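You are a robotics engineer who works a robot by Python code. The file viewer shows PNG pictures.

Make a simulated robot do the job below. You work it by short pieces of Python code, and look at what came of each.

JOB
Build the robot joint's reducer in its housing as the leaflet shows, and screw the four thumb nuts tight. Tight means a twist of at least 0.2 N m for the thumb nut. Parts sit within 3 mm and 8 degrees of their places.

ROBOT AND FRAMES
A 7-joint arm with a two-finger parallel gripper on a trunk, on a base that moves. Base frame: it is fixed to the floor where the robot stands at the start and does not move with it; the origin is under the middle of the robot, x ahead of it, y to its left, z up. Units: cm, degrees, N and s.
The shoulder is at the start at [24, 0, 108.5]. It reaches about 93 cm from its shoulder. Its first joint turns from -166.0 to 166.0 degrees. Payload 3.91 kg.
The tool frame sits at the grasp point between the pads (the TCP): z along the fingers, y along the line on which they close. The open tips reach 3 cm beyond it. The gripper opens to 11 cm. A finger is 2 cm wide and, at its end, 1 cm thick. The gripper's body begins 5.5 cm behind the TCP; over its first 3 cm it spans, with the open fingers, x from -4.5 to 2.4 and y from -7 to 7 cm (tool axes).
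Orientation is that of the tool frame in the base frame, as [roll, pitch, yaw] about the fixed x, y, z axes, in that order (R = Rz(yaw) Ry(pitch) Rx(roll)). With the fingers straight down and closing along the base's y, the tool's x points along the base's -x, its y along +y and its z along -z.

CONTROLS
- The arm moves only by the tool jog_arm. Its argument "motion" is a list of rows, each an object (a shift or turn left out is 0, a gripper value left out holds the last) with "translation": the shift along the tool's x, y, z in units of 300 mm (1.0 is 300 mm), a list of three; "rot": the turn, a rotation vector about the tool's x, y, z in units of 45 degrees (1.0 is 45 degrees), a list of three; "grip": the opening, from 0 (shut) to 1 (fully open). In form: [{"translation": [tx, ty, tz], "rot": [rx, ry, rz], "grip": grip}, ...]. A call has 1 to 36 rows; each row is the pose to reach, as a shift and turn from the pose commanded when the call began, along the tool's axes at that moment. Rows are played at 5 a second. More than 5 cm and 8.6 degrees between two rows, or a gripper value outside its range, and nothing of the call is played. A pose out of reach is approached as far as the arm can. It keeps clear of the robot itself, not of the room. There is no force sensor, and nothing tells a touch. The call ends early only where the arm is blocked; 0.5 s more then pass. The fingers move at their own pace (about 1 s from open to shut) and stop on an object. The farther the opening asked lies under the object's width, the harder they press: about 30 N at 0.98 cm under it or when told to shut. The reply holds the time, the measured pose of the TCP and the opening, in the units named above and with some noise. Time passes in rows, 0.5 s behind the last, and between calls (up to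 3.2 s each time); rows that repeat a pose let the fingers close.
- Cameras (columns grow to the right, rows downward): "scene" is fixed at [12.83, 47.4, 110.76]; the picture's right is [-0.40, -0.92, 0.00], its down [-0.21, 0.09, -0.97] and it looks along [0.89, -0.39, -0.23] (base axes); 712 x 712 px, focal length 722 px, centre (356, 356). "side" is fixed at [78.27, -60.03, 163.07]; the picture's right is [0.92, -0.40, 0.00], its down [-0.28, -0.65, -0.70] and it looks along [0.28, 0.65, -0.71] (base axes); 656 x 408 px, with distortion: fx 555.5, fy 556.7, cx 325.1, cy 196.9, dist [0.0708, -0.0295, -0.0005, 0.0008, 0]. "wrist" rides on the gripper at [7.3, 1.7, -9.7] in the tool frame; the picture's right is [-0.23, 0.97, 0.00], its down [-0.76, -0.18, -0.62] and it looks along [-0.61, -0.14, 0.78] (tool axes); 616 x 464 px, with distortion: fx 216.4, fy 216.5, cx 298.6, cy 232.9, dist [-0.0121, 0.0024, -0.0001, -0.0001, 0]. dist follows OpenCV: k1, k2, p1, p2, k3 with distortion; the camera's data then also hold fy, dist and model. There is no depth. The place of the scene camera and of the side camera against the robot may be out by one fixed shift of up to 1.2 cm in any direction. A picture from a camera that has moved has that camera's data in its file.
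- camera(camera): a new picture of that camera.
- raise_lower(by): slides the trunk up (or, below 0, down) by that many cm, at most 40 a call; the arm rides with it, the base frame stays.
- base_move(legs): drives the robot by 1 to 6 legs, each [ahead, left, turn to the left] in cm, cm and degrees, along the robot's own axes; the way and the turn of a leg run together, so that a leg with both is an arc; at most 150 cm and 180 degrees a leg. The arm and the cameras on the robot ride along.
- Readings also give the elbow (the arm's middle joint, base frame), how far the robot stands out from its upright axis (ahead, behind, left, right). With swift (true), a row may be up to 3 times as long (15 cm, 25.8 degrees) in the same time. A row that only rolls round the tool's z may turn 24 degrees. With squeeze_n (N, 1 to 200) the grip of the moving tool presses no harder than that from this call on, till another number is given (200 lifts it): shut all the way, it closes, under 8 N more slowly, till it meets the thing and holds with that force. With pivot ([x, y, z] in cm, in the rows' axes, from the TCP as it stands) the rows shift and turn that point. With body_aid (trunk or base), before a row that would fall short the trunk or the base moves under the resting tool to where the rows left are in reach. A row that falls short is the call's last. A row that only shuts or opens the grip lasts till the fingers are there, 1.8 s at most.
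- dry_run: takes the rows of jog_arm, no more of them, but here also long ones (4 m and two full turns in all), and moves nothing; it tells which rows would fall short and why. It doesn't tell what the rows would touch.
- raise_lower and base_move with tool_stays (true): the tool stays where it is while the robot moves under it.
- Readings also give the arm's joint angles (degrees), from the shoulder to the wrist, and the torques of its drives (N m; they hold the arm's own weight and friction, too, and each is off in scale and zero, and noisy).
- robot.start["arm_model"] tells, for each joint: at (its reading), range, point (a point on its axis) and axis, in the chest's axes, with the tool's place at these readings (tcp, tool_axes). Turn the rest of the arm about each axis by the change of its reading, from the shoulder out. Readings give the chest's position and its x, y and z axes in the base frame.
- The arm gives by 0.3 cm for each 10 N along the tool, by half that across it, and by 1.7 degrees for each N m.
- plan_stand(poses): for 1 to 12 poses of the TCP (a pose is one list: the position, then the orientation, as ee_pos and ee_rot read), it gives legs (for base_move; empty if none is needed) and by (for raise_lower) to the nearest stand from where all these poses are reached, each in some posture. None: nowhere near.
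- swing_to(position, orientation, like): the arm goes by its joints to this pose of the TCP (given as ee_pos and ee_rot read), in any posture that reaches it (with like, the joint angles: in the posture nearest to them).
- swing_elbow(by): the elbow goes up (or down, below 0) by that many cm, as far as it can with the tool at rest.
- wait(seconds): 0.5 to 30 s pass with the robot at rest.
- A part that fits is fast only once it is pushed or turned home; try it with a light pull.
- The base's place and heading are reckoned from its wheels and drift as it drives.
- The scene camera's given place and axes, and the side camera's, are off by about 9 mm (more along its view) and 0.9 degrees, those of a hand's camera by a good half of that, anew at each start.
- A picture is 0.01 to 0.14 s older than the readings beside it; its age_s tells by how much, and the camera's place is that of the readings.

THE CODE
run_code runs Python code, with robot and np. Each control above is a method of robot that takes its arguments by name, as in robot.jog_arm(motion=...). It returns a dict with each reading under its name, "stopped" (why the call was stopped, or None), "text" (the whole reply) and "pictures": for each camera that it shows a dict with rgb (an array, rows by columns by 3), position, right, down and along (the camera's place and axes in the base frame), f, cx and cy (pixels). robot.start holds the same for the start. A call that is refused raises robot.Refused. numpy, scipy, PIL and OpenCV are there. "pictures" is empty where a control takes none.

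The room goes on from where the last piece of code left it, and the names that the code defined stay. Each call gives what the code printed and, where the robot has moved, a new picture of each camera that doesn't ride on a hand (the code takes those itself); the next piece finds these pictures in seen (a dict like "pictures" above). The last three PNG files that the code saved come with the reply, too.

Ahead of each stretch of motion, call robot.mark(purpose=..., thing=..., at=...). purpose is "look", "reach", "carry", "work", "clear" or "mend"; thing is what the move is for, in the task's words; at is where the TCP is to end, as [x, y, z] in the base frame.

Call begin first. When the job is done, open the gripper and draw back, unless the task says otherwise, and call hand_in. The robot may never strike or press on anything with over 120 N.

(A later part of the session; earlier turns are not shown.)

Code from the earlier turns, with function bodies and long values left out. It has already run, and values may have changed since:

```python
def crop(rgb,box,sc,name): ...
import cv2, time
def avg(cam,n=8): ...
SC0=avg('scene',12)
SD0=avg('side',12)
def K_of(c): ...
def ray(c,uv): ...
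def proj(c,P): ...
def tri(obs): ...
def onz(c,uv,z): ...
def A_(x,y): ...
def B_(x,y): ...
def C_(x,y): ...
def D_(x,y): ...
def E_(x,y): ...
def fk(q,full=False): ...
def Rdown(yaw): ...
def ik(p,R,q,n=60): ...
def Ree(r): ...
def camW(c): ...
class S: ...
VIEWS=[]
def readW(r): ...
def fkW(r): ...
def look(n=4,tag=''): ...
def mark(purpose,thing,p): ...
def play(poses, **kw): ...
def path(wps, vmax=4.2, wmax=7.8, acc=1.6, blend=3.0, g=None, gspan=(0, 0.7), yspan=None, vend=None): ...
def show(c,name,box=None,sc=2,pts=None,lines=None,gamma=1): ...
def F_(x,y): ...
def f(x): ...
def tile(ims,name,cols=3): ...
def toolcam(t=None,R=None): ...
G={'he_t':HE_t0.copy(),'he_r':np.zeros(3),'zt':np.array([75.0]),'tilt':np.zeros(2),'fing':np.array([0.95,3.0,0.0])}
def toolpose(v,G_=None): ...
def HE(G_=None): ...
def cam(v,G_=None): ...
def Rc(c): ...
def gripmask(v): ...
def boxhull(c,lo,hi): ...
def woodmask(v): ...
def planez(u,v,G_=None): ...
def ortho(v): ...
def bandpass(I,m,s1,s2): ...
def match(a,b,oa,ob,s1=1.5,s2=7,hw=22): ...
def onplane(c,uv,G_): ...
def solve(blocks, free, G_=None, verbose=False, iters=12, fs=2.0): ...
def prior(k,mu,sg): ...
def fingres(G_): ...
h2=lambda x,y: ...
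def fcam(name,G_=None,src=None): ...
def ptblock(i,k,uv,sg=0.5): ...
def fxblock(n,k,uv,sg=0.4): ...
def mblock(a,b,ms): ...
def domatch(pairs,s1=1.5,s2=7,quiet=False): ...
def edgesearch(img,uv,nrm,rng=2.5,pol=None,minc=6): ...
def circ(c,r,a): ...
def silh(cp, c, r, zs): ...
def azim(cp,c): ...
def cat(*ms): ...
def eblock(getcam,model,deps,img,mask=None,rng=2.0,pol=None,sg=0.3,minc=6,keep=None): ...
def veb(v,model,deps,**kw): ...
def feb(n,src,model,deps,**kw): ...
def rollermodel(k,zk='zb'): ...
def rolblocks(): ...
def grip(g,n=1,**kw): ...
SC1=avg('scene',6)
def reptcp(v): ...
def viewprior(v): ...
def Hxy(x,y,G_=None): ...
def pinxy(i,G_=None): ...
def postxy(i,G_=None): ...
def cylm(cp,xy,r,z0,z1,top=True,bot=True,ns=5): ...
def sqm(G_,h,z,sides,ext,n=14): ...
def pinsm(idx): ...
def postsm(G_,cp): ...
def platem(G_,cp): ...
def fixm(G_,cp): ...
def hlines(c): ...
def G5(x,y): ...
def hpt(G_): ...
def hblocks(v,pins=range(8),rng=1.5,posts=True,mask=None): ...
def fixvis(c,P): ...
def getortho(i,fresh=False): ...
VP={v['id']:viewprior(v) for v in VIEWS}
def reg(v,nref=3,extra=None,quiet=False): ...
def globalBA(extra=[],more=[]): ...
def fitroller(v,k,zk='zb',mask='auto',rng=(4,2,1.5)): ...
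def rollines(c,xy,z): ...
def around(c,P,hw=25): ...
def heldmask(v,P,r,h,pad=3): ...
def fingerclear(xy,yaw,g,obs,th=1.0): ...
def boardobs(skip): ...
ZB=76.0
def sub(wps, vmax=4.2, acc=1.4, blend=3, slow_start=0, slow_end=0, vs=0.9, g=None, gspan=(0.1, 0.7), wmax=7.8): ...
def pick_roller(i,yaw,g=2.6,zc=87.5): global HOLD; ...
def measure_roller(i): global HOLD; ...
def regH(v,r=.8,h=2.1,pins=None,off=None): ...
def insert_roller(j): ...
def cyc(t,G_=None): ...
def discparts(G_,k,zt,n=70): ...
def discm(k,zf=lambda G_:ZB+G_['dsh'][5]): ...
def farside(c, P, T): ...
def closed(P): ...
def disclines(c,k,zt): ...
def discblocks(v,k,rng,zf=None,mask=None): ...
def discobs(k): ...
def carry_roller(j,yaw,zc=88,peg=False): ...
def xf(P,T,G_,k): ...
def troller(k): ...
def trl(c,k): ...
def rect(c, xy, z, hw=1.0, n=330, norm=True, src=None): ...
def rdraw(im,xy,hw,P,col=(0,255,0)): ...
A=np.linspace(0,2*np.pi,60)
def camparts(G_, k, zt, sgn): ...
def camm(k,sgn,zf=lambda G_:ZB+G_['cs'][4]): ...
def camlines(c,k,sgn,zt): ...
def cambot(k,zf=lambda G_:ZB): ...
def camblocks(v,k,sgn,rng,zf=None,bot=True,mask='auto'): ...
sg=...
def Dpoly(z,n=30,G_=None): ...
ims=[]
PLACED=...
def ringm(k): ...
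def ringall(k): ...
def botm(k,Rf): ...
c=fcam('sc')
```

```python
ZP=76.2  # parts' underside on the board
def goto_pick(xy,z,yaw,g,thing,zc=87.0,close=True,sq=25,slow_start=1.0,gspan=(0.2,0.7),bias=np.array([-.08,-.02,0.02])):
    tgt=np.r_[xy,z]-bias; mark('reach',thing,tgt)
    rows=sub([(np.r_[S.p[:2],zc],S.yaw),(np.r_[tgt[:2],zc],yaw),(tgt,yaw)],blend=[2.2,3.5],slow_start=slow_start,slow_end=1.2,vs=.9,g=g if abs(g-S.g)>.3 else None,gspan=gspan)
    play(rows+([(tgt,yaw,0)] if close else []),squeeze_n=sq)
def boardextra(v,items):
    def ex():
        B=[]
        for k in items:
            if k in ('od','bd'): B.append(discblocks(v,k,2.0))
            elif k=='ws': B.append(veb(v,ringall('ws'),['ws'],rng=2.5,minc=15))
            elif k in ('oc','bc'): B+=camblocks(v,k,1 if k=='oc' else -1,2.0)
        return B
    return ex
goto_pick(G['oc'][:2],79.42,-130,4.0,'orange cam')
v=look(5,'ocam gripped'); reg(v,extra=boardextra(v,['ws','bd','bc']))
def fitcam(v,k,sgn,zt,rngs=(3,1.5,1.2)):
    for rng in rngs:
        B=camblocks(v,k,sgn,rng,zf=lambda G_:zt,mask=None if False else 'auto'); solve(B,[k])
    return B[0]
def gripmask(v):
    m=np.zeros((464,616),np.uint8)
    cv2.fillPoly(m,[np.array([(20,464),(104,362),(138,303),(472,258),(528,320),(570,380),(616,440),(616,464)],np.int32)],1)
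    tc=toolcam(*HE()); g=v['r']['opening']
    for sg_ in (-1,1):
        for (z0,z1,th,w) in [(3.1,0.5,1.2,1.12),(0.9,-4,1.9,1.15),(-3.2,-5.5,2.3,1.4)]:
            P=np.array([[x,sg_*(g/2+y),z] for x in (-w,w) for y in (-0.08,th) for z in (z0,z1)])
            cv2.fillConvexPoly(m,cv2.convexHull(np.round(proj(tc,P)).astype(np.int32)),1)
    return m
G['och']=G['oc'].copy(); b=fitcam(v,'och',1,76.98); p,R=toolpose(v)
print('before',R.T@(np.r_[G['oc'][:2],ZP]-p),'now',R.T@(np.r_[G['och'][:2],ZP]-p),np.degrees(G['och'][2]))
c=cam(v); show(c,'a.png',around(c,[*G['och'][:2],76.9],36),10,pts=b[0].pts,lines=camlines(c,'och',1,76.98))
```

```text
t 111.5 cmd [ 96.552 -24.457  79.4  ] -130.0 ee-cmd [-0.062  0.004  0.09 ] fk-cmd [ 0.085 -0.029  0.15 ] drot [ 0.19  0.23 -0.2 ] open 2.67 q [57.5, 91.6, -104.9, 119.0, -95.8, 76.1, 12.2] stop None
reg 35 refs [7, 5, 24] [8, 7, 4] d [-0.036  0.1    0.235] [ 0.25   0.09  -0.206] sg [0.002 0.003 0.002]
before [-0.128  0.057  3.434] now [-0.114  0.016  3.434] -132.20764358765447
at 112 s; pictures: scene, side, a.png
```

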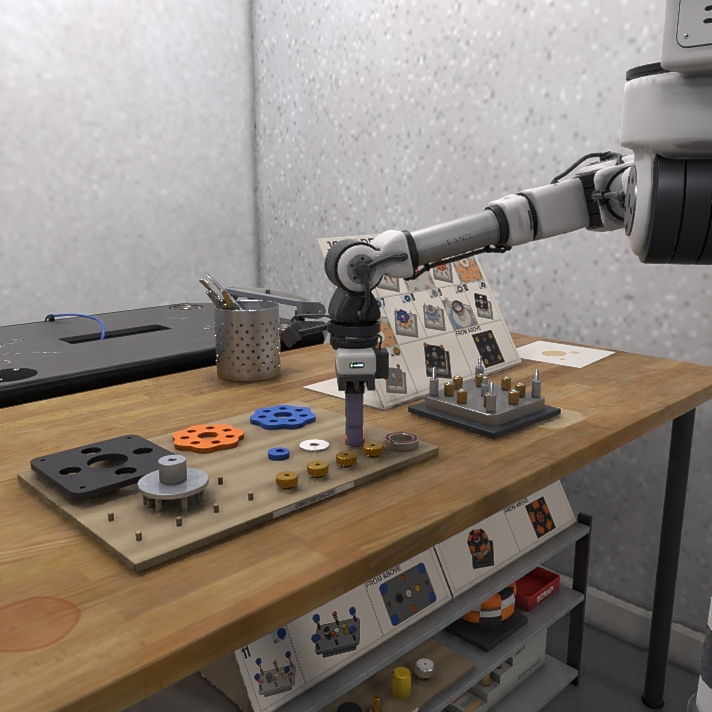

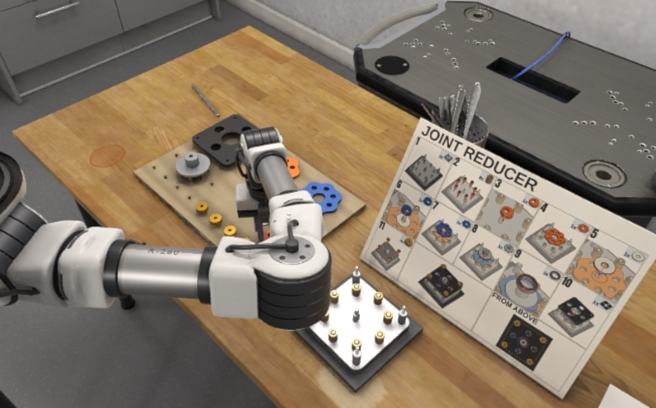

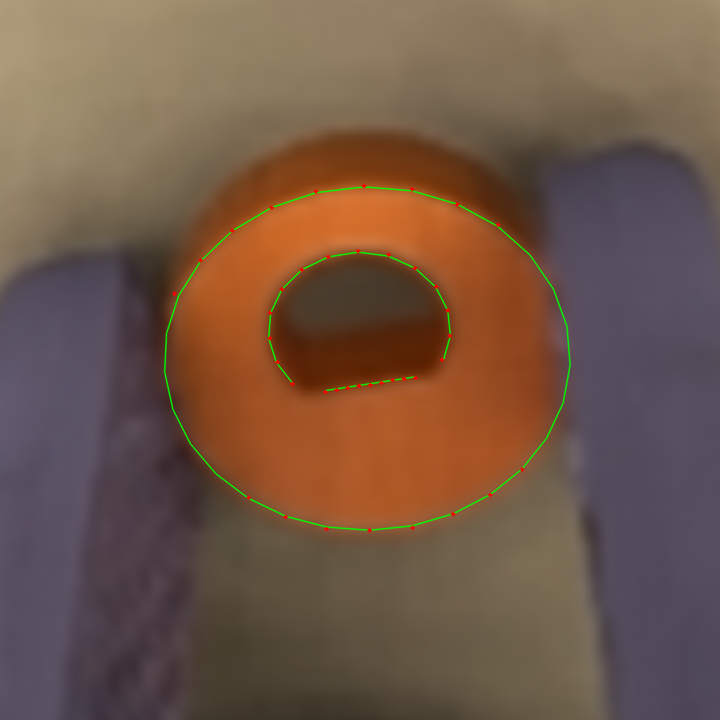

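```python
def yawof(R): return np.degrees(np.arctan2(-R[0,1],R[1,1]))
def cam_hold(v,k,sgn,zbot):
    p,R=toolpose(v); a=G[k][2]; n=np.array([np.cos(a),np.sin(a)])
    return R.T@(np.r_[G[k][:2]-sgn*G['cs'][1]*n,zbot]-p), np.degrees(a)-yawof(R)
HOLD,HA=cam_hold(VIEWS[35],'och',1,ZP); print(HOLD,HA)
FLAT=np.degrees(G['H'][2])-90; HC=G['H'][:2].copy(); ZH=G['Hz'][0]; nF=np.array([np.cos(np.radians(FLAT)),np.sin(np.radians(FLAT))])
def carry(xy,zbot,yaw,thing,zend,zc=87.5,slow_start=.5,vs=.7,bias=np.array([-.1,0,0.03]),vmax=4.2,acc=1.4):
    tgt=np.r_[xy,zbot]-Rdown(yaw)@HOLD-bias; mark('carry',thing,tgt+[0,0,zend-zbot])
    play(sub([(np.r_[S.p[:2],zc],S.yaw),(np.r_[tgt[:2],zc],yaw),(tgt,yaw)],blend=[4,1.8],slow_start=slow_start,slow_end=.9,vs=vs,vmax=vmax,acc=acc))
def camstate(v,k,sgn,r=1.75):
    regH(v,r=r,h=.8); p,R=toolpose(v); bot=p+R@HOLD; a=np.radians(yawof(R)+HA)
    G[k]=np.r_[bot[:2]+sgn*G['cs'][1]*np.array([np.cos(a),np.sin(a)]),a]; b=fitcam(v,k,sgn,bot[2]+.78,(2,1.5,1.2))
    h,ha=cam_hold(v,k,sgn,bot[2]); print('in hand',h,round(ha,1),'bore',p+R@h,'off',(p+R@h)[:2]-HC,'flat',round(np.degrees(G[k][2]),1),'want',round(FLAT,1))
    c=cam(v); return h,ha,show(c,None,around(c,bot+[0,0,.4],36),8,pts=b[0].pts,lines=camlines(c,k,sgn,bot[2]+.78)+[proj(c,Dpoly(ZH)),proj(c,Dpoly(ZH+1.9))])
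carry(HC+.05*nF,ZH+3.15+.35,FLAT-HA,'orange cam',ZH)
v=look(5,'ocam over'); h,ha,im=camstate(v,'och',1); tile([im],'a.png',1)
```

```text
[0.184 0.026 3.435] -2.0018786957062673
t 114.5 cmd [ 94.028 -50.42   84.828] -90.2 ee-cmd [-0.01   0.064 -0.048] fk-cmd [ 0.023  0.083 -0.001] drot [ 0.1  -0.1   0.02] open 2.67 q [87.8, 95.3, -97.9, 110.9, -87.6, 80.6, -67.2] stop None
reg 36 refs [24, 18, 4] [9, 7, 8] d [-0.107  0.108 -0.023] [0.269 0.014 0.003] sg [0.007 0.004 0.008]
in hand [0.184 0.021 3.435] -2.6 bore [ 93.942 -50.112  81.371] off [-0.015  0.074] flat -92.9 want -92.2
at 114 s; pictures: scene, side, a.png
```

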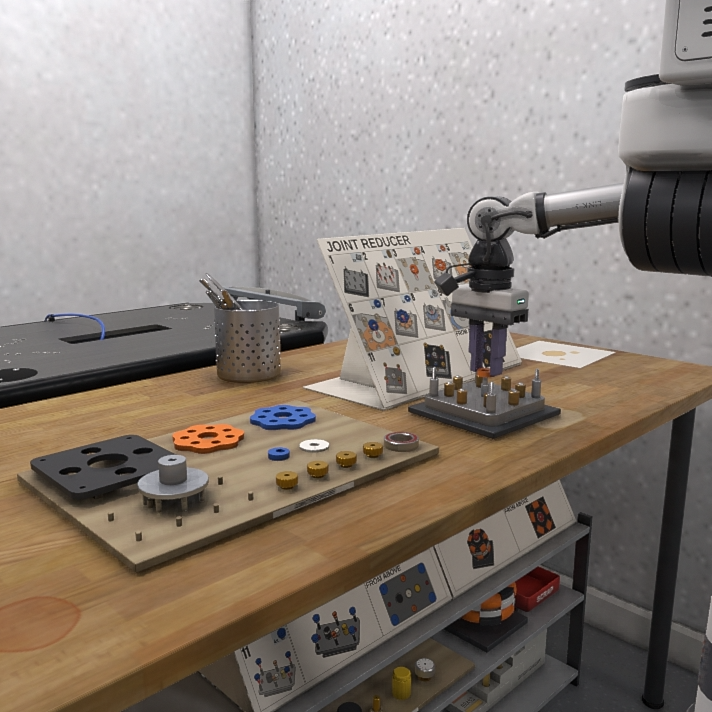

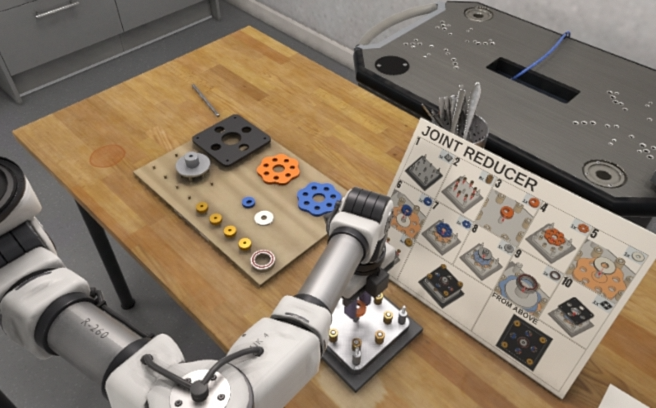

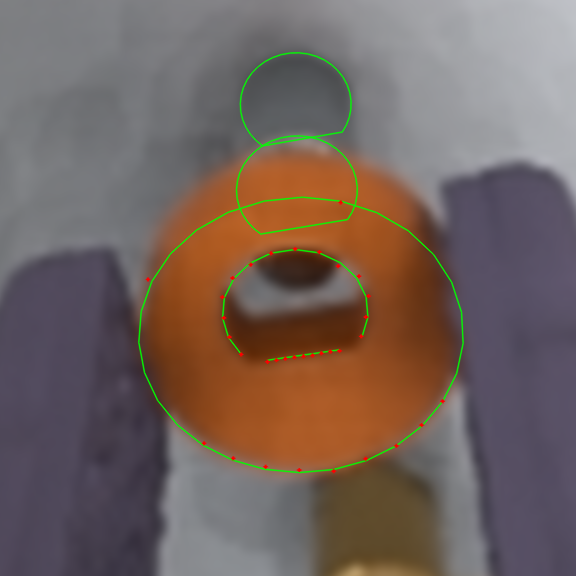

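```python
def nudge(dxy,steps,dyaw=0,hold=None):
    # lateral correction in the first rows, then down by the listed depths
    hold=HOLD if hold is None else hold
    y=S.yaw+dyaw; p0=S.p+np.r_[dxy,0]+Rdown(S.yaw)@hold-Rdown(y)@hold; tq0=np.array(S.last['joint torques'])
    play([(p0-[0,0,d],y,S.g) for d in steps]); dt=np.array(S.last['joint torques'])-tq0; print('dtorque',dt,'force',force(dt)); return dt
def force(dt):
    r=S.last; pc,R_,pts_,axs=fk(r['joint angles'],True); J=np.array([np.cross(axs[i],pc-pts_[i])/100 for i in range(7)]); w=np.array([1/.5,1/.6,1/.5,1/.5,1/.2,1/.25,0])
    return -np.round(np.linalg.lstsq(J*w[:,None],dt*w,rcond=None)[0],1)
HOLD=np.array([.184,.023,3.435]); HA=-2.3
p,R=toolpose(VIEWS[-1]); bot=p+R@HOLD; D=bot[2]-80.03
nudge(HC+.04*nF-bot[:2],[.1,.3,.7,D-.2,D],dyaw=.3)
v=look(5,'ocam on tip'); h,ha,im=camstate(v,'och',1); tile([im],'a.png',1)
```

```text
t 115.7 cmd [ 94.04  -50.535  83.488] -89.9 ee-cmd [-0.179  0.078  0.232] fk-cmd [0.048 0.079 0.148] drot [ 0.3  -0.   -0.38] open 2.67 q [87.6, 94.4, -99.1, 110.5, -88.8, 79.8, -67.4] stop None
dtorque [ 0.13  0.73  0.29  0.45  0.02 -0.02 -0.05] force [ 0.5 -0.2 -1.5]
reg 37 refs [36, 24, 18] [8, 8, 6] d [-0.079  0.074  0.181] [ 0.281  0.02  -0.327] sg [0.007 0.004 0.008]
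in hand [0.181 0.027 3.435] -1.1 bore [ 93.988 -50.262  80.235] off [ 0.031 -0.076] flat -91.3 want -92.2
at 116 s; pictures: scene, side, a.png
```

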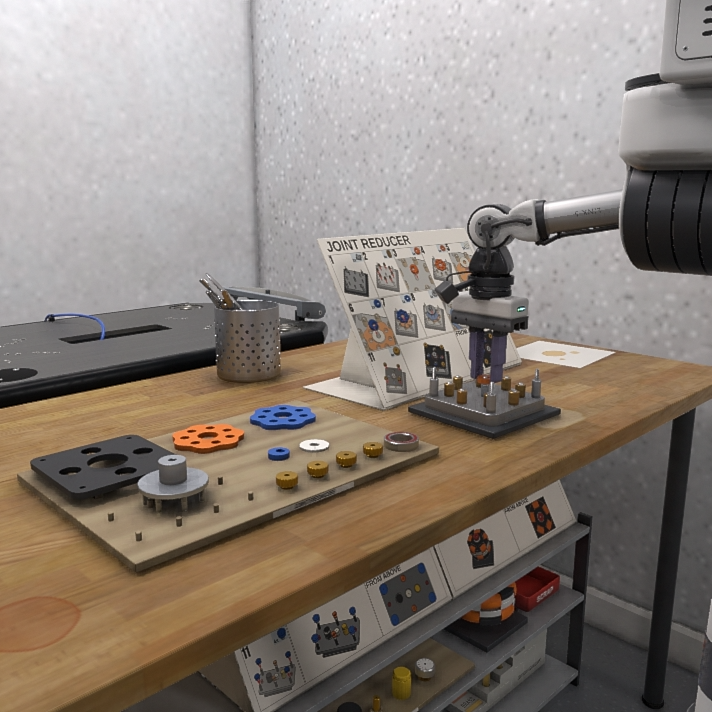

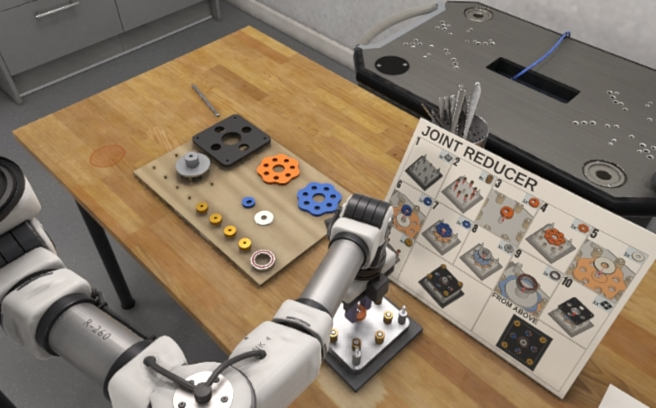

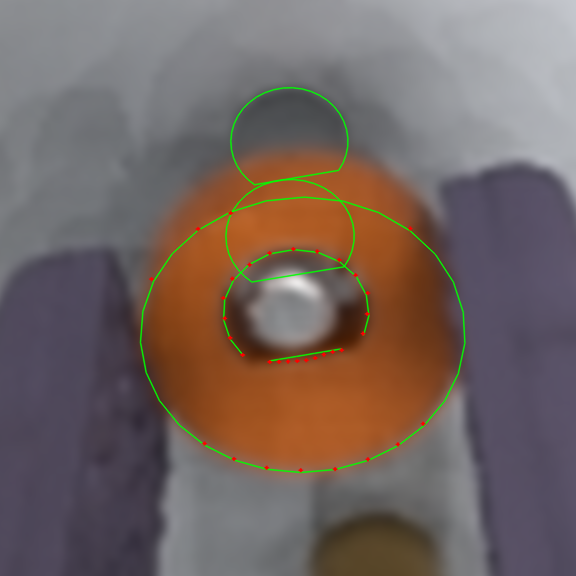

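```python
nudge(np.array([-.03,.085]),[.08,.25,.45,.65,.85])
v=look(5,'ocam on D'); h,ha,im=camstate(v,'och',1); tile([im],'a.png',1)
```

```text
t 117.0 cmd [ 94.01  -50.45   82.638] -89.9 ee-cmd [-0.148 -0.061 -0.018] fk-cmd [-0.006  0.035 -0.017] drot [ 0.2  -0.1  -0.28] open 2.67 q [87.5, 93.8, -100.2, 110.5, -89.8, 79.0, -67.2] stop None
dtorque [ 0.12 -0.31 -0.06 -0.43  0.05  0.19  0.01] force [0.4 0.3 0.2]
reg 38 refs [37, 36, 24] [8, 8, 8] d [-0.105  0.065  0.014] [ 0.262  0.044 -0.324] sg [0.006 0.003 0.007]
in hand [0.216 0.079 3.435] -14.6 bore [ 93.982 -50.153  79.218] off [0.026 0.033] flat -104.9 want -92.2
at 117 s; pictures: scene, side, a.png
```

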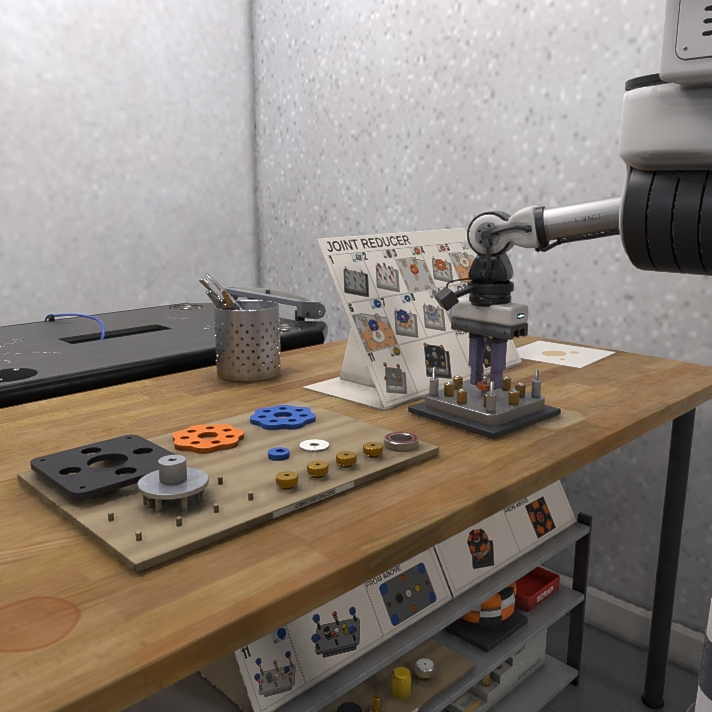

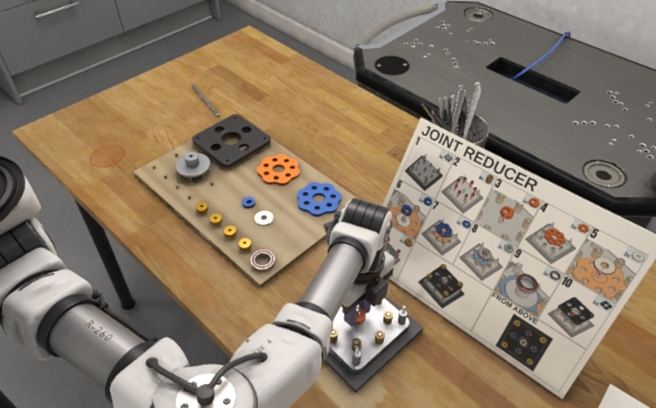

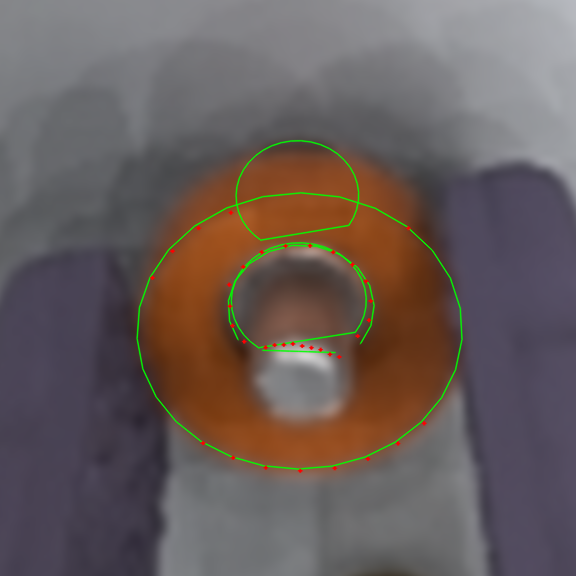

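```python
p,R=toolpose(VIEWS[-1]); bot=p+R@HOLD; D=bot[2]-ZH-.02
dt=nudge(np.array([0,0]),[.3,.75,D-.15,D]); assert abs(force(dt)[2])<8
mark('clear','orange cam',S.p+[0,0,6]); grip(3.7)
v=look(5,'ocam released'); regH(v,r=1.75,h=.8); c=cam(v)
G['oc2']=np.r_[HC+.3*nF,np.radians(FLAT)]
for rng in (2,1.5,1.2):
    b=veb(v,lambda G_,cp:camparts(G_,'oc2',ZH+.78,1)[0],['oc2'],rng=rng,minc=10); solve([b,prior('oc2',G['oc2'].copy(),[9,9,.001])],['oc2'])
print('cam centre rel. shaft',G['oc2'][:2]-HC,'expected',.3*nF)
show(c,'a.png',around(c,[*HC,ZH+.5],45),8,pts=b[0].pts,lines=camlines(c,'oc2',1,ZH+.78)+[proj(c,circ((*G['oc2'][:2],ZH),1.4,A)[0])])
def outline(xy,ph,n=1400):
    z,T=cyc(np.arange(n)*2*np.pi/n); z=z*np.exp(1j*ph)+xy[0]+1j*xy[1]; return np.c_[z.real,z.imag]
def discgrip(xy,ph,yaw,line):
    # tool origin so that the pads meet the disc, the closing line passing through 'line'
    R=Rdown(yaw)[:2,:2]; Q=(outline(xy,ph)-line)@R; m=np.abs(Q[:,0])<.98; hi=Q[m][np.argmax(Q[m][:,1])]; lo=Q[m][np.argmin(Q[m][:,1])]
    return line+R@np.array([0,(hi[1]+lo[1])/2]),hi[1]-lo[1],hi,lo
phT=np.radians(FLAT)+np.pi/7; cT=HC+.3*nF
ol=outline(cT,phT); print('mesh gaps',[round(np.min(np.linalg.norm(ol-pinxy(j),axis=1))-.8,3) for j in range(8)])
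for yaw in (-26.7,-25.7,-24.7,-23.7):
    o,w,hi,lo=discgrip(cT,phT,yaw,HC); print(yaw,o,w,hi,lo,[round(fingerclear(o,yaw,g_,[(*pinxy(j),.8) for j in range(8)]),2) for g_ in (w,w+.6)])
print('cup',onz(fcam('sc'),(248,378),75))
```

```text
t 118.1 cmd [ 94.01  -50.45   81.363] -89.9 ee-cmd [-0.16   0.019  0.087] fk-cmd [0.034 0.04  0.16 ] drot [ 0.3  -0.   -0.38] open 2.67 q [87.2, 93.0, -101.3, 110.1, -90.8, 78.3, -67.0] stop None
dtorque [ 0.03 -0.01  0.01  0.44  0.01 -0.18 -0.04] force [-0.2 -0.4  0. ]
t 119.1 cmd [ 94.01  -50.45   81.363] -89.9 ee-cmd [-0.151  0.016  0.087] fk-cmd [0.067 0.054 0.16 ] drot [0.3  0.   0.22] open 3.66 q [87.2, 93.0, -101.3, 110.1, -90.8, 78.2, -67.5] stop None
reg 39 refs [24, 38, 37] [] d [-0.07   0.116  0.134] [0.183 0.008 0.173] sg [0.006 0.004 0.008]
cam centre rel. shaft [-0.002 -0.281] expected [-0.012 -0.3  ]
mesh gaps [np.float64(0.068), np.float64(0.071), np.float64(0.072), np.float64(0.071), np.float64(0.068), np.float64(0.064), np.float64(0.062), np.float64(0.064)]
-26.7 [ 93.764 -50.569] 9.563373312589407 [0.98  4.354] [-0.064 -5.21 ] [np.float64(0.13), np.float64(0.13)]
-25.7 [ 93.776 -50.561] 9.588680020672342 [0.962 4.378] [ 0.004 -5.21 ] [np.float64(0.22), np.float64(0.22)]
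-24.7 [ 93.788 -50.552] 9.613895217275399 [0.965 4.404] [ 0.071 -5.21 ] [np.float64(0.31), np.float64(0.31)]
-23.7 [ 93.8   -50.543] 9.63588159014964 [0.971 4.428] [ 0.139 -5.208] [np.float64(0.22), np.float64(0.22)]
cup [137.667 -36.394  75.   ]
at 119 s; pictures: scene, side, a.png
```

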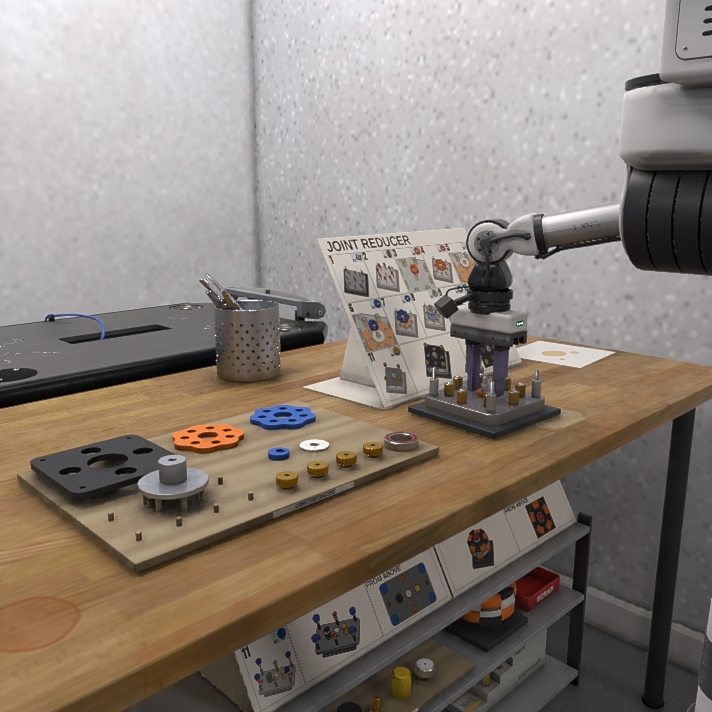

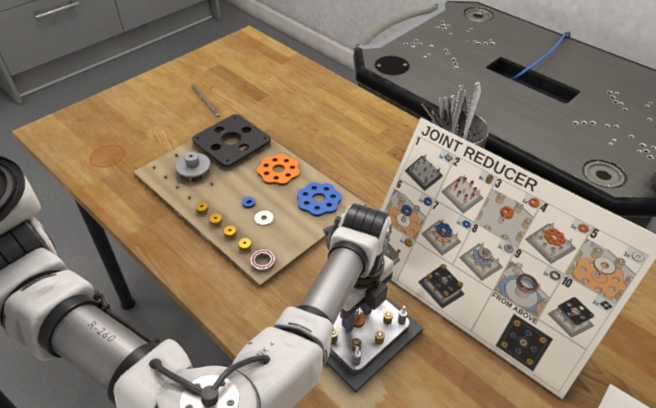

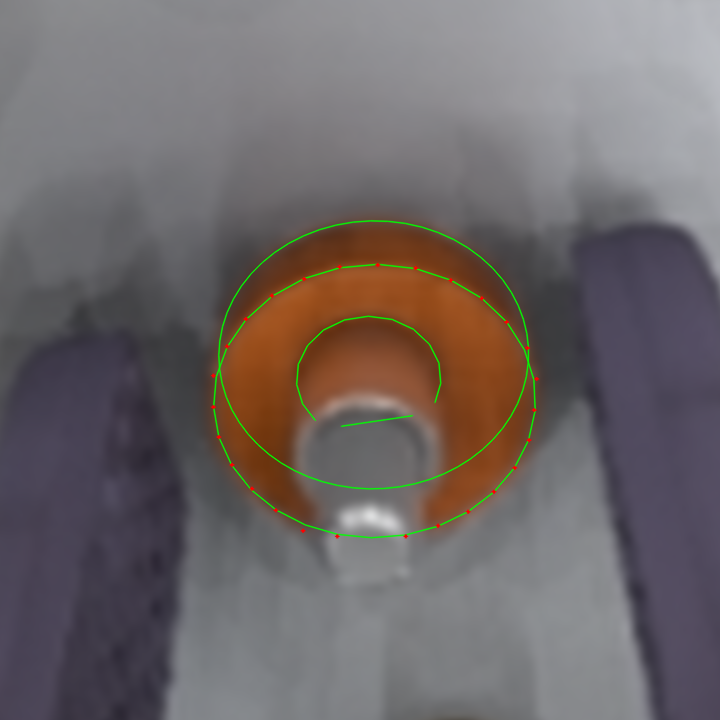

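```python
def rz(a): a=np.radians(a); return np.array([[np.cos(a),-np.sin(a)],[np.sin(a),np.cos(a)]])
YP=FLAT+67.5; oT,wT,_,_=discgrip(cT,phT,YP,HC)
DL=np.degrees(phT-G['od'][2])+2*360/7; yawp=YP-DL; print(YP,DL,yawp)
op=G['od'][:2]+rz(-DL)@(oT-cT)
goto_pick(op,80.6,yawp,11.0,'orange disc',close=False,gspan=(.2,.6))
v=look(5,'odisc near'); reg(v,extra=boardextra(v,['od','ws','bd','bc'])); p,R=toolpose(v); print('tool',p,yawof(R),'want',op,yawp)
c=cam(v); show(c,'w.png',(100,0,520,310),3,lines=disclines(c,'od',76.98))
```

```text
-24.726238117199713 49.11208462743483 -73.83832274463455
t 122.8 cmd [110.953 -10.524  80.58 ] -73.8 ee-cmd [ 0.019 -0.217  0.03 ] fk-cmd [-0.006 -0.193  0.068] drot [-0.15  0.16 -0.06] open 10.97 q [27.0, 90.4, -100.4, 83.8, -88.4, 79.9, -49.4] stop None
reg 40 refs [20, 17, 0] [] d [-0.058 -0.221  0.233] [-0.164  0.15  -0.084] sg [0.005 0.006 0.008]
tool [110.895 -10.745  80.813] -73.92225649304854 want [110.873 -10.544] -73.83832274463455
at 123 s; pictures: scene, side, w.png
```

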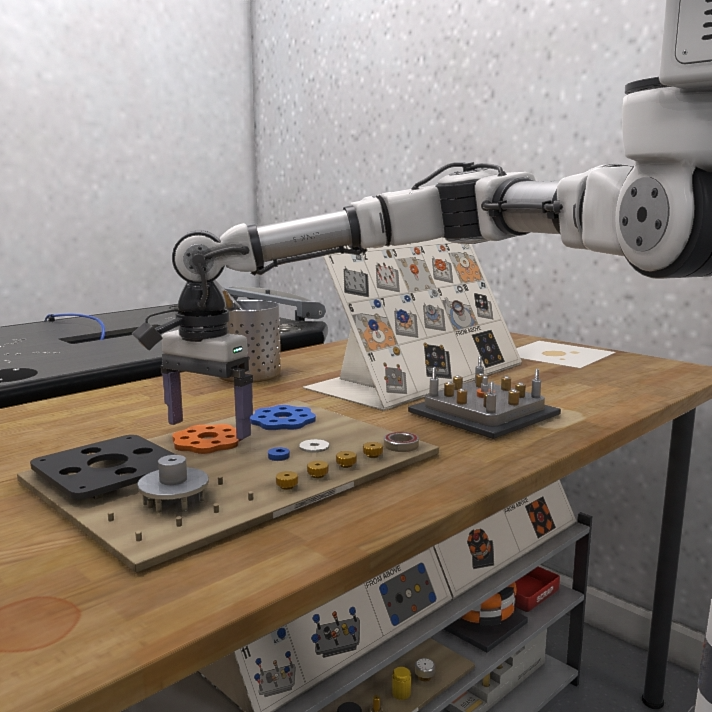

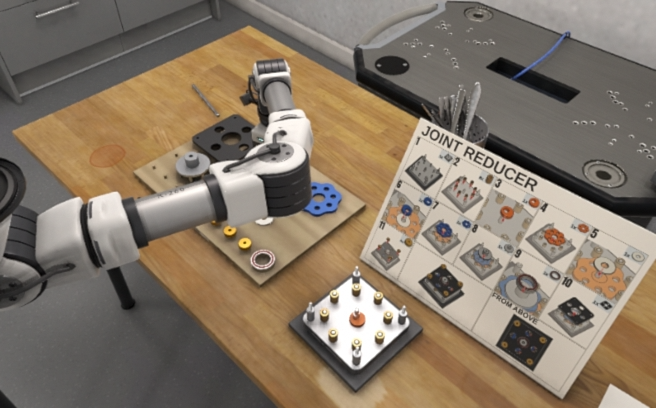

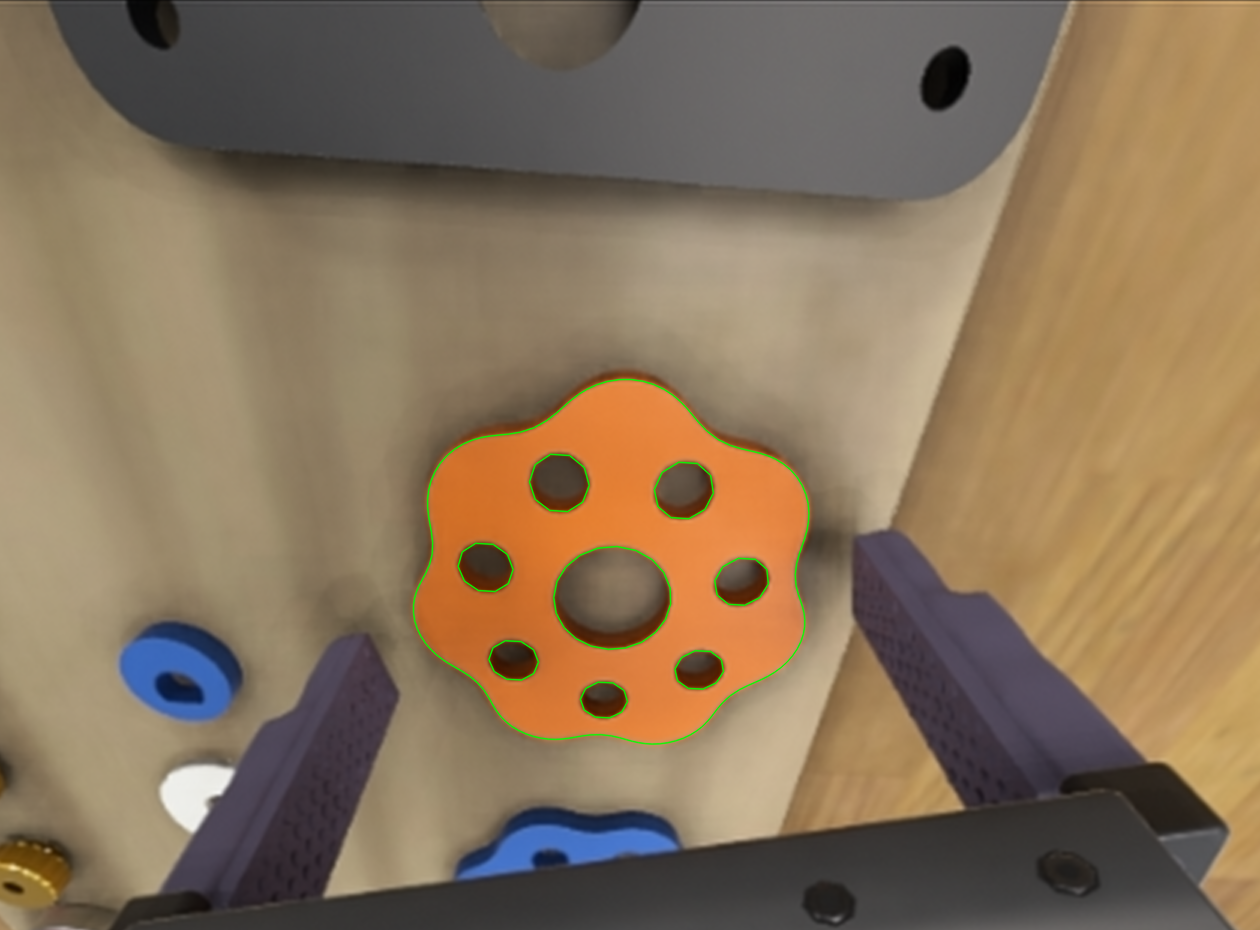

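```python
def correct_and_grip(v,xy,z,yaw,sq=25,g=None):
    p,R=toolpose(v); d=np.r_[xy,z]-p; y=S.yaw+yaw-yawof(R); g=S.g if g is None else g; p0=S.p.copy()
    n=4 if abs(d[2])<2 else 5
    rows=[(p0+np.r_[d[:2]*min(1,(k+1)/2),d[2]*f],y,g) for k,f in enumerate([.15,.5,.85,1] if n==4 else [.12,.38,.68,.9,1])]
    play(rows+[(p0+d,y,0)],squeeze_n=sq)
correct_and_grip(VIEWS[40],op+Rdown(yawp)[:2,1]*.03,79.4,yawp)
def fitdisc(v,k,zt,rngs=(2.5,1.5,1.2),mask=None):
    for rng in rngs:
        b=discblocks(v,k,rng,zf=lambda G_:zt,mask=mask); solve([b,(lambda G_,h=G[k][3]:np.array([(G_[k][3]-h)/1e-4]),[k],False)],[k])
    return b
def disc_hold(v,k,zbot):
    p,R=toolpose(v); return R.T@(np.r_[G[k][:2],zbot]-p), np.degrees(G[k][2])-yawof(R)
v=look(5,'odisc gripped'); reg(v,extra=boardextra(v,['ws','bd','bc']))
G['odh']=G['od'].copy(); b=fitdisc(v,'odh',76.98); print('before',disc_hold(v,'od',ZP),'now',disc_hold(v,'odh',ZP),'plan',Rdown(yawp).T@np.r_[G['od'][:2]-op,0],np.degrees(G['od'][2])-yawp,G['odh']-G['od'])
c=cam(v); show(c,'a.png',(200,120,420,290),5,pts=b[0].pts,lines=disclines(c,'odh',76.98))
```

```text
t 125.1 cmd [110.959 -10.315  79.167] -73.8 ee-cmd [-0.001 -0.131  0.123] fk-cmd [-0.017 -0.034  0.071] drot [-0.    0.   -0.15] open 9.48 q [26.4, 89.3, -101.3, 83.2, -89.3, 78.7, -49.3] stop None
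reg 41 refs [40, 20, 17] [4] d [-0.041 -0.081  0.07 ] [-0.013  0.088 -0.165] sg [0.01  0.006 0.003]
before (array([-0.245,  0.046,  3.038]), np.float64(61.15236065727747)) now (array([-0.265,  0.139,  3.038]), np.float64(61.11529469145736)) plan [-0.115  0.126  0.   ] 61.071428571428584 [ 0.095  0.006 -0.001  0.   ]
at 125 s; pictures: scene, side, a.png
```

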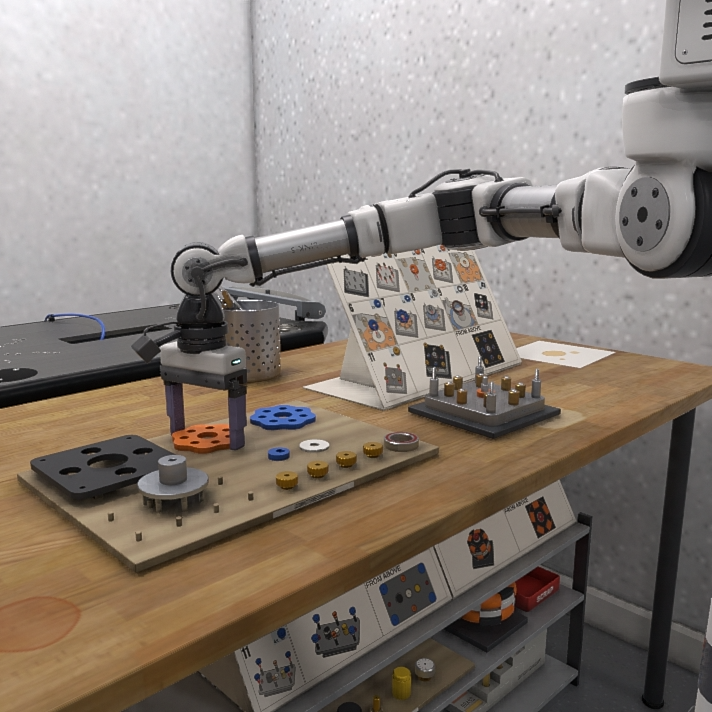

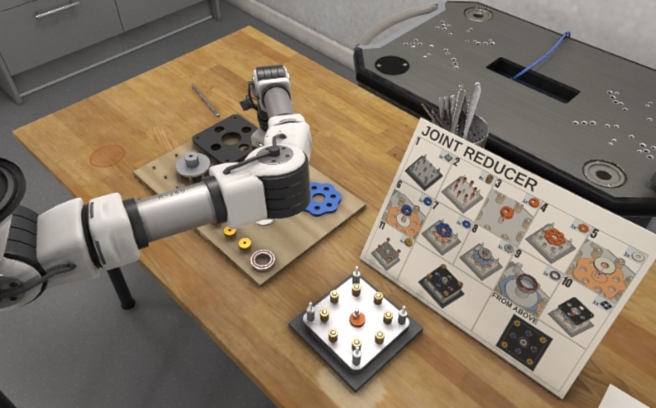

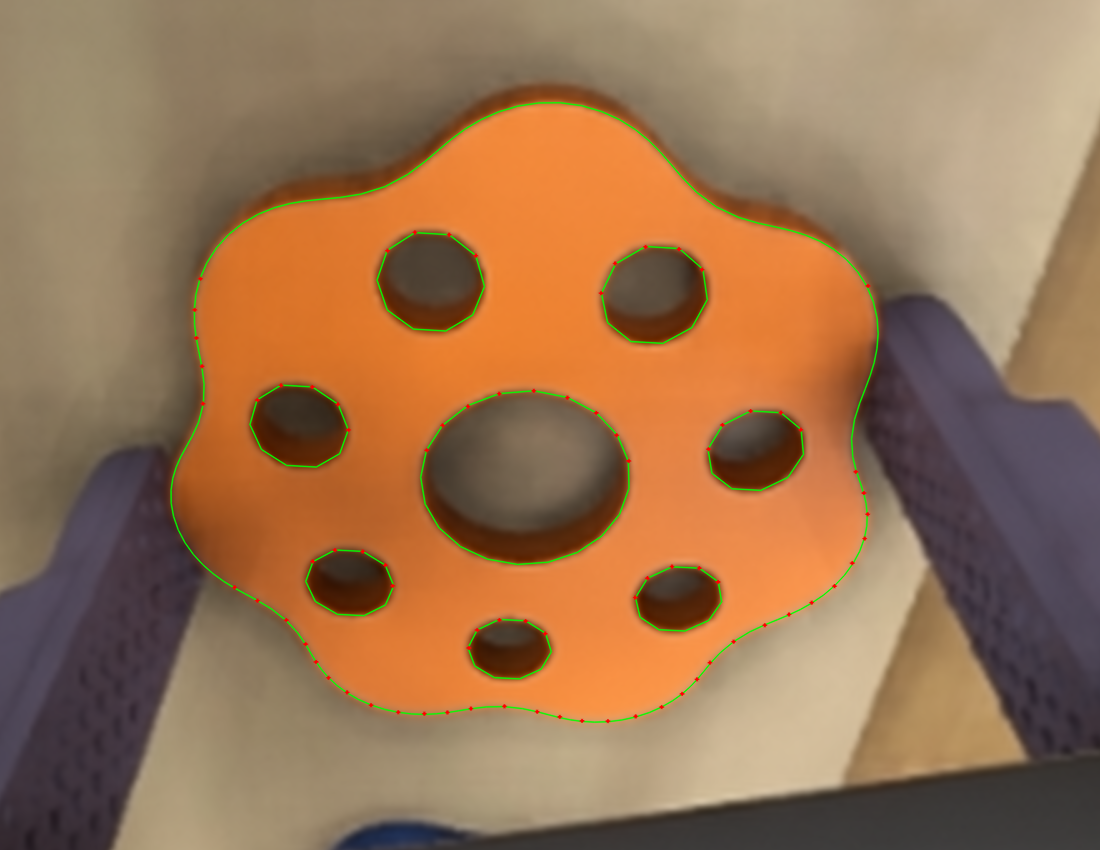

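```python
HOLD,HA=disc_hold(VIEWS[41],'odh',ZP); HA-=2*360/7
cT=HC+np.array([-.008,-.29]); yaw=np.degrees(phT)-HA
while yaw>0: yaw-=360/7; HA+=360/7
while yaw<-50: yaw+=360/7; HA-=360/7
print(yaw,HA)
def rolH(G_,cp):
    z=G_['Hz'][0]+G_['rH'][1]; return cat(*[circ((*pinxy(j,G_),z),G_['rH'][0],azim(cp,pinxy(j,G_))+np.linspace(1.8,2*np.pi-1.8,9)) for j in range(8)])
G['rH']=np.array([.78,1.9])
def discstate(v,k,th=.78,quiet=False):
    regH(v,r=5.05,h=.8); p,R=toolpose(v); bot=p+R@HOLD
    G[k][:3]=np.r_[bot[:2],np.radians(yawof(R)+HA)]; b=fitdisc(v,k,bot[2]+th,(2,1.2))
    h,ha=disc_hold(v,k,bot[2]); print('in hand',h,round(ha,2),'centre',p+R@h,'off',G[k][:2]-cT,'dphase',round(np.degrees(G[k][2]-phT),2))
    c=cam(v); L=disclines(c,k,bot[2]+th)+[proj(c,circ((*pinxy(j),ZH+1.9),.8,A)[0]) for j in range(8)]+[proj(c,circ((*postxy(j),ZH+G['post'][4]),.28,A)[0]) for j in range(4)]+hlines(c)[-8:]
    return h,ha,show(c,None,(150,60,470,300),4,lines=L)
carry(cT,80.3,yaw,'orange disc',ZH,zc=87.3)
v=look(5,'odisc over'); h,ha,im=discstate(v,'odh'); tile([im],'a.png',1)
p,R=toolpose(v); print('finger clearance',fingerclear(p[:2]+cT-G['odh'][:2],yawof(R),9.6,[(*pinxy(j),.8) for j in range(8)]))
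```

```text
-24.770104237228487 -41.741848165685504
t 128.9 cmd [ 93.749 -50.492  83.308] -24.8 ee-cmd [ 0.017 -0.014 -0.088] fk-cmd [ 0.049 -0.07  -0.105] drot [-0.09  0.04 -0.23] open 9.48 q [88.1, 93.4, -98.2, 110.9, -89.7, 81.3, -132.5] stop None
reg 42 refs [24, 27, 15] [16, 4, 15] d [-0.013 -0.006  0.051] [ 0.058  0.199 -0.127] sg [0.004 0.004 0.003]
in hand [-0.265  0.142  3.038] -41.81 centre [ 94.026 -50.478  80.32 ] off [ 0.078 -0.002] dphase -0.2
finger clearance 0.16015448135348664
at 129 s; pictures: scene, side, a.png
```

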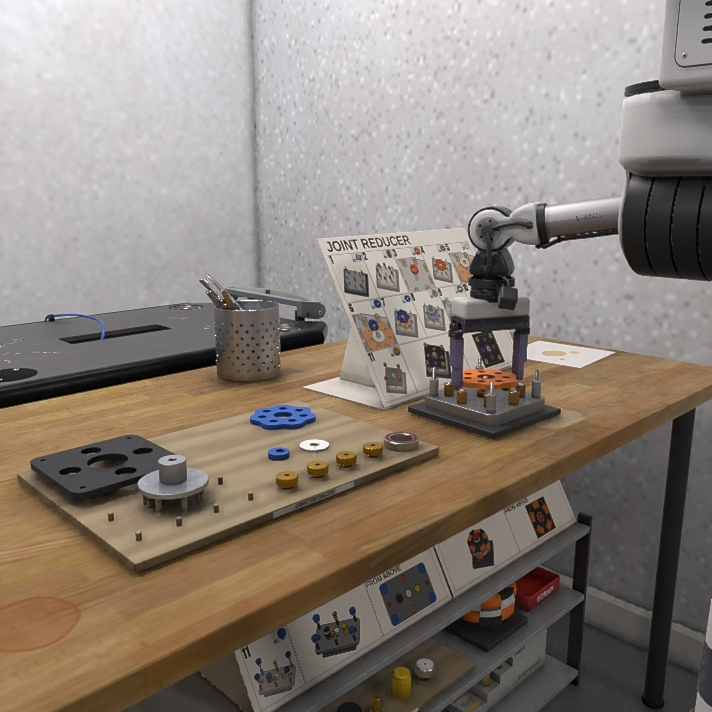

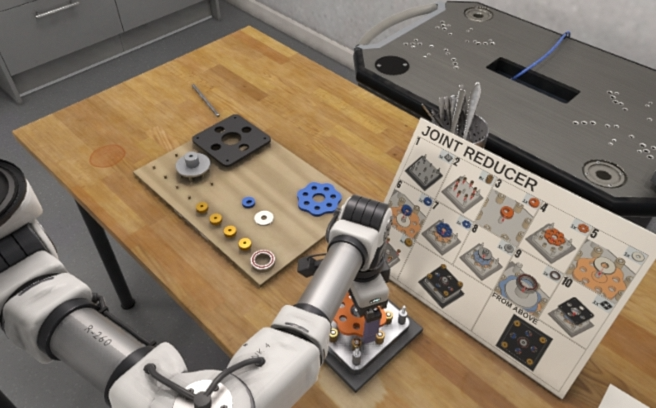

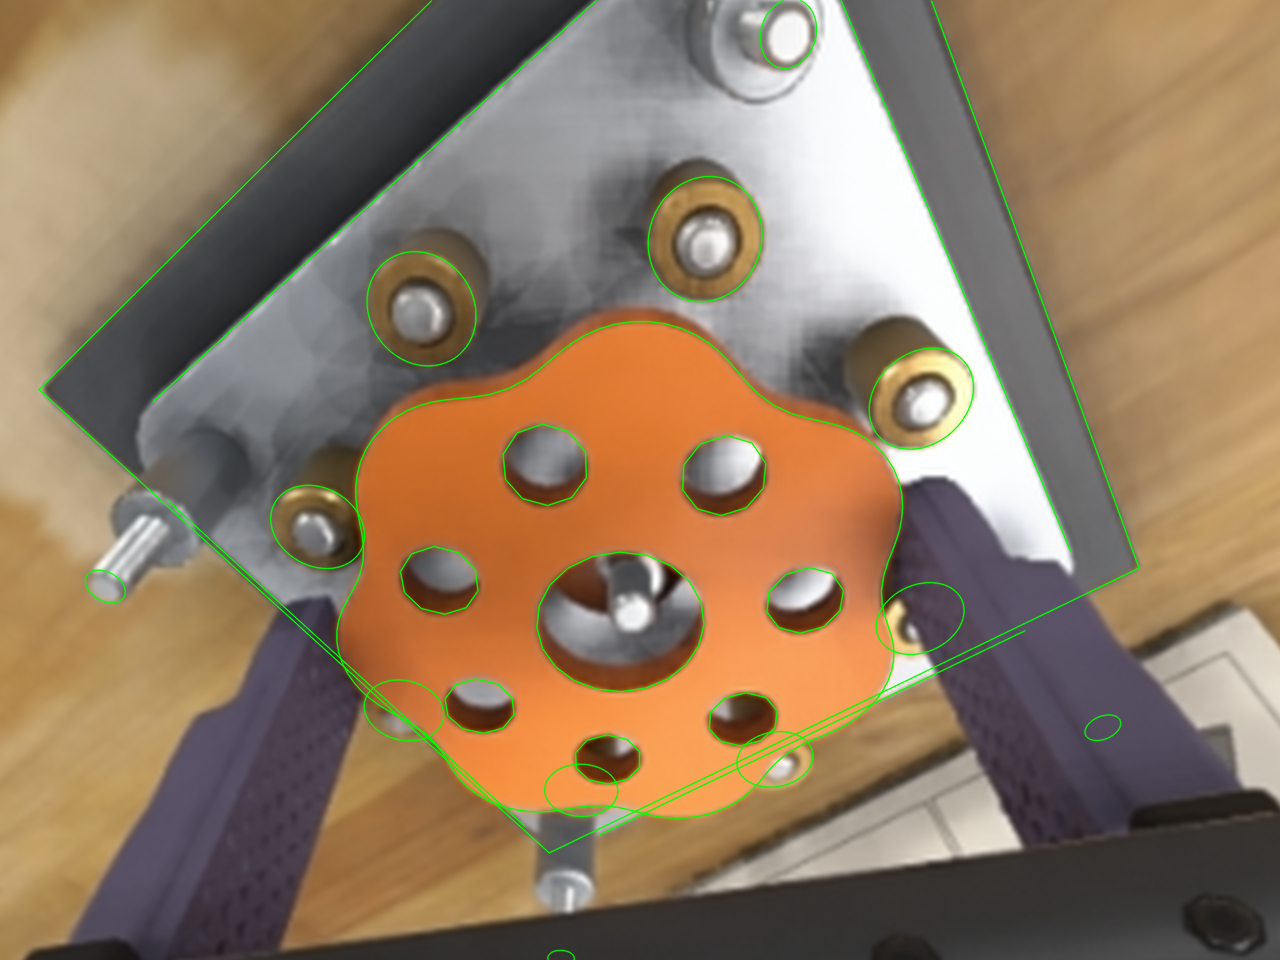

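```python
dt=nudge(np.array([-.078,.002]),[.08,.25,.5,.8,1.15,1.35],dyaw=.2)
v=look(5,'odisc in rollers'); h,ha,im=discstate(v,'odh'); c=cam(v)
show(c,'a.png',(200,120,420,290),4)
```

```text
t 130.4 cmd [ 93.671 -50.491  81.958] -24.6 ee-cmd [0.029 0.119 0.052] fk-cmd [ 0.088  0.058 -0.027] drot [-0.01  0.22  0.07] open 9.48 q [87.9, 92.5, -99.5, 110.8, -90.9, 80.4, -132.8] stop None
dtorque [0.39 0.26 0.11 0.13 0.   0.05 0.01] force [ 0.6  0.2 -0.7]
reg 43 refs [42, 24, 27] [30, 15, 4] d [0.006 0.061 0.106] [0.058 0.167 0.148] sg [0.002 0.003 0.002]
in hand [-0.267  0.14   3.038] -41.67 centre [ 93.969 -50.409  79.025] off [0.021 0.067] dphase 0.42
at 130 s; pictures: scene, side, a.png
```

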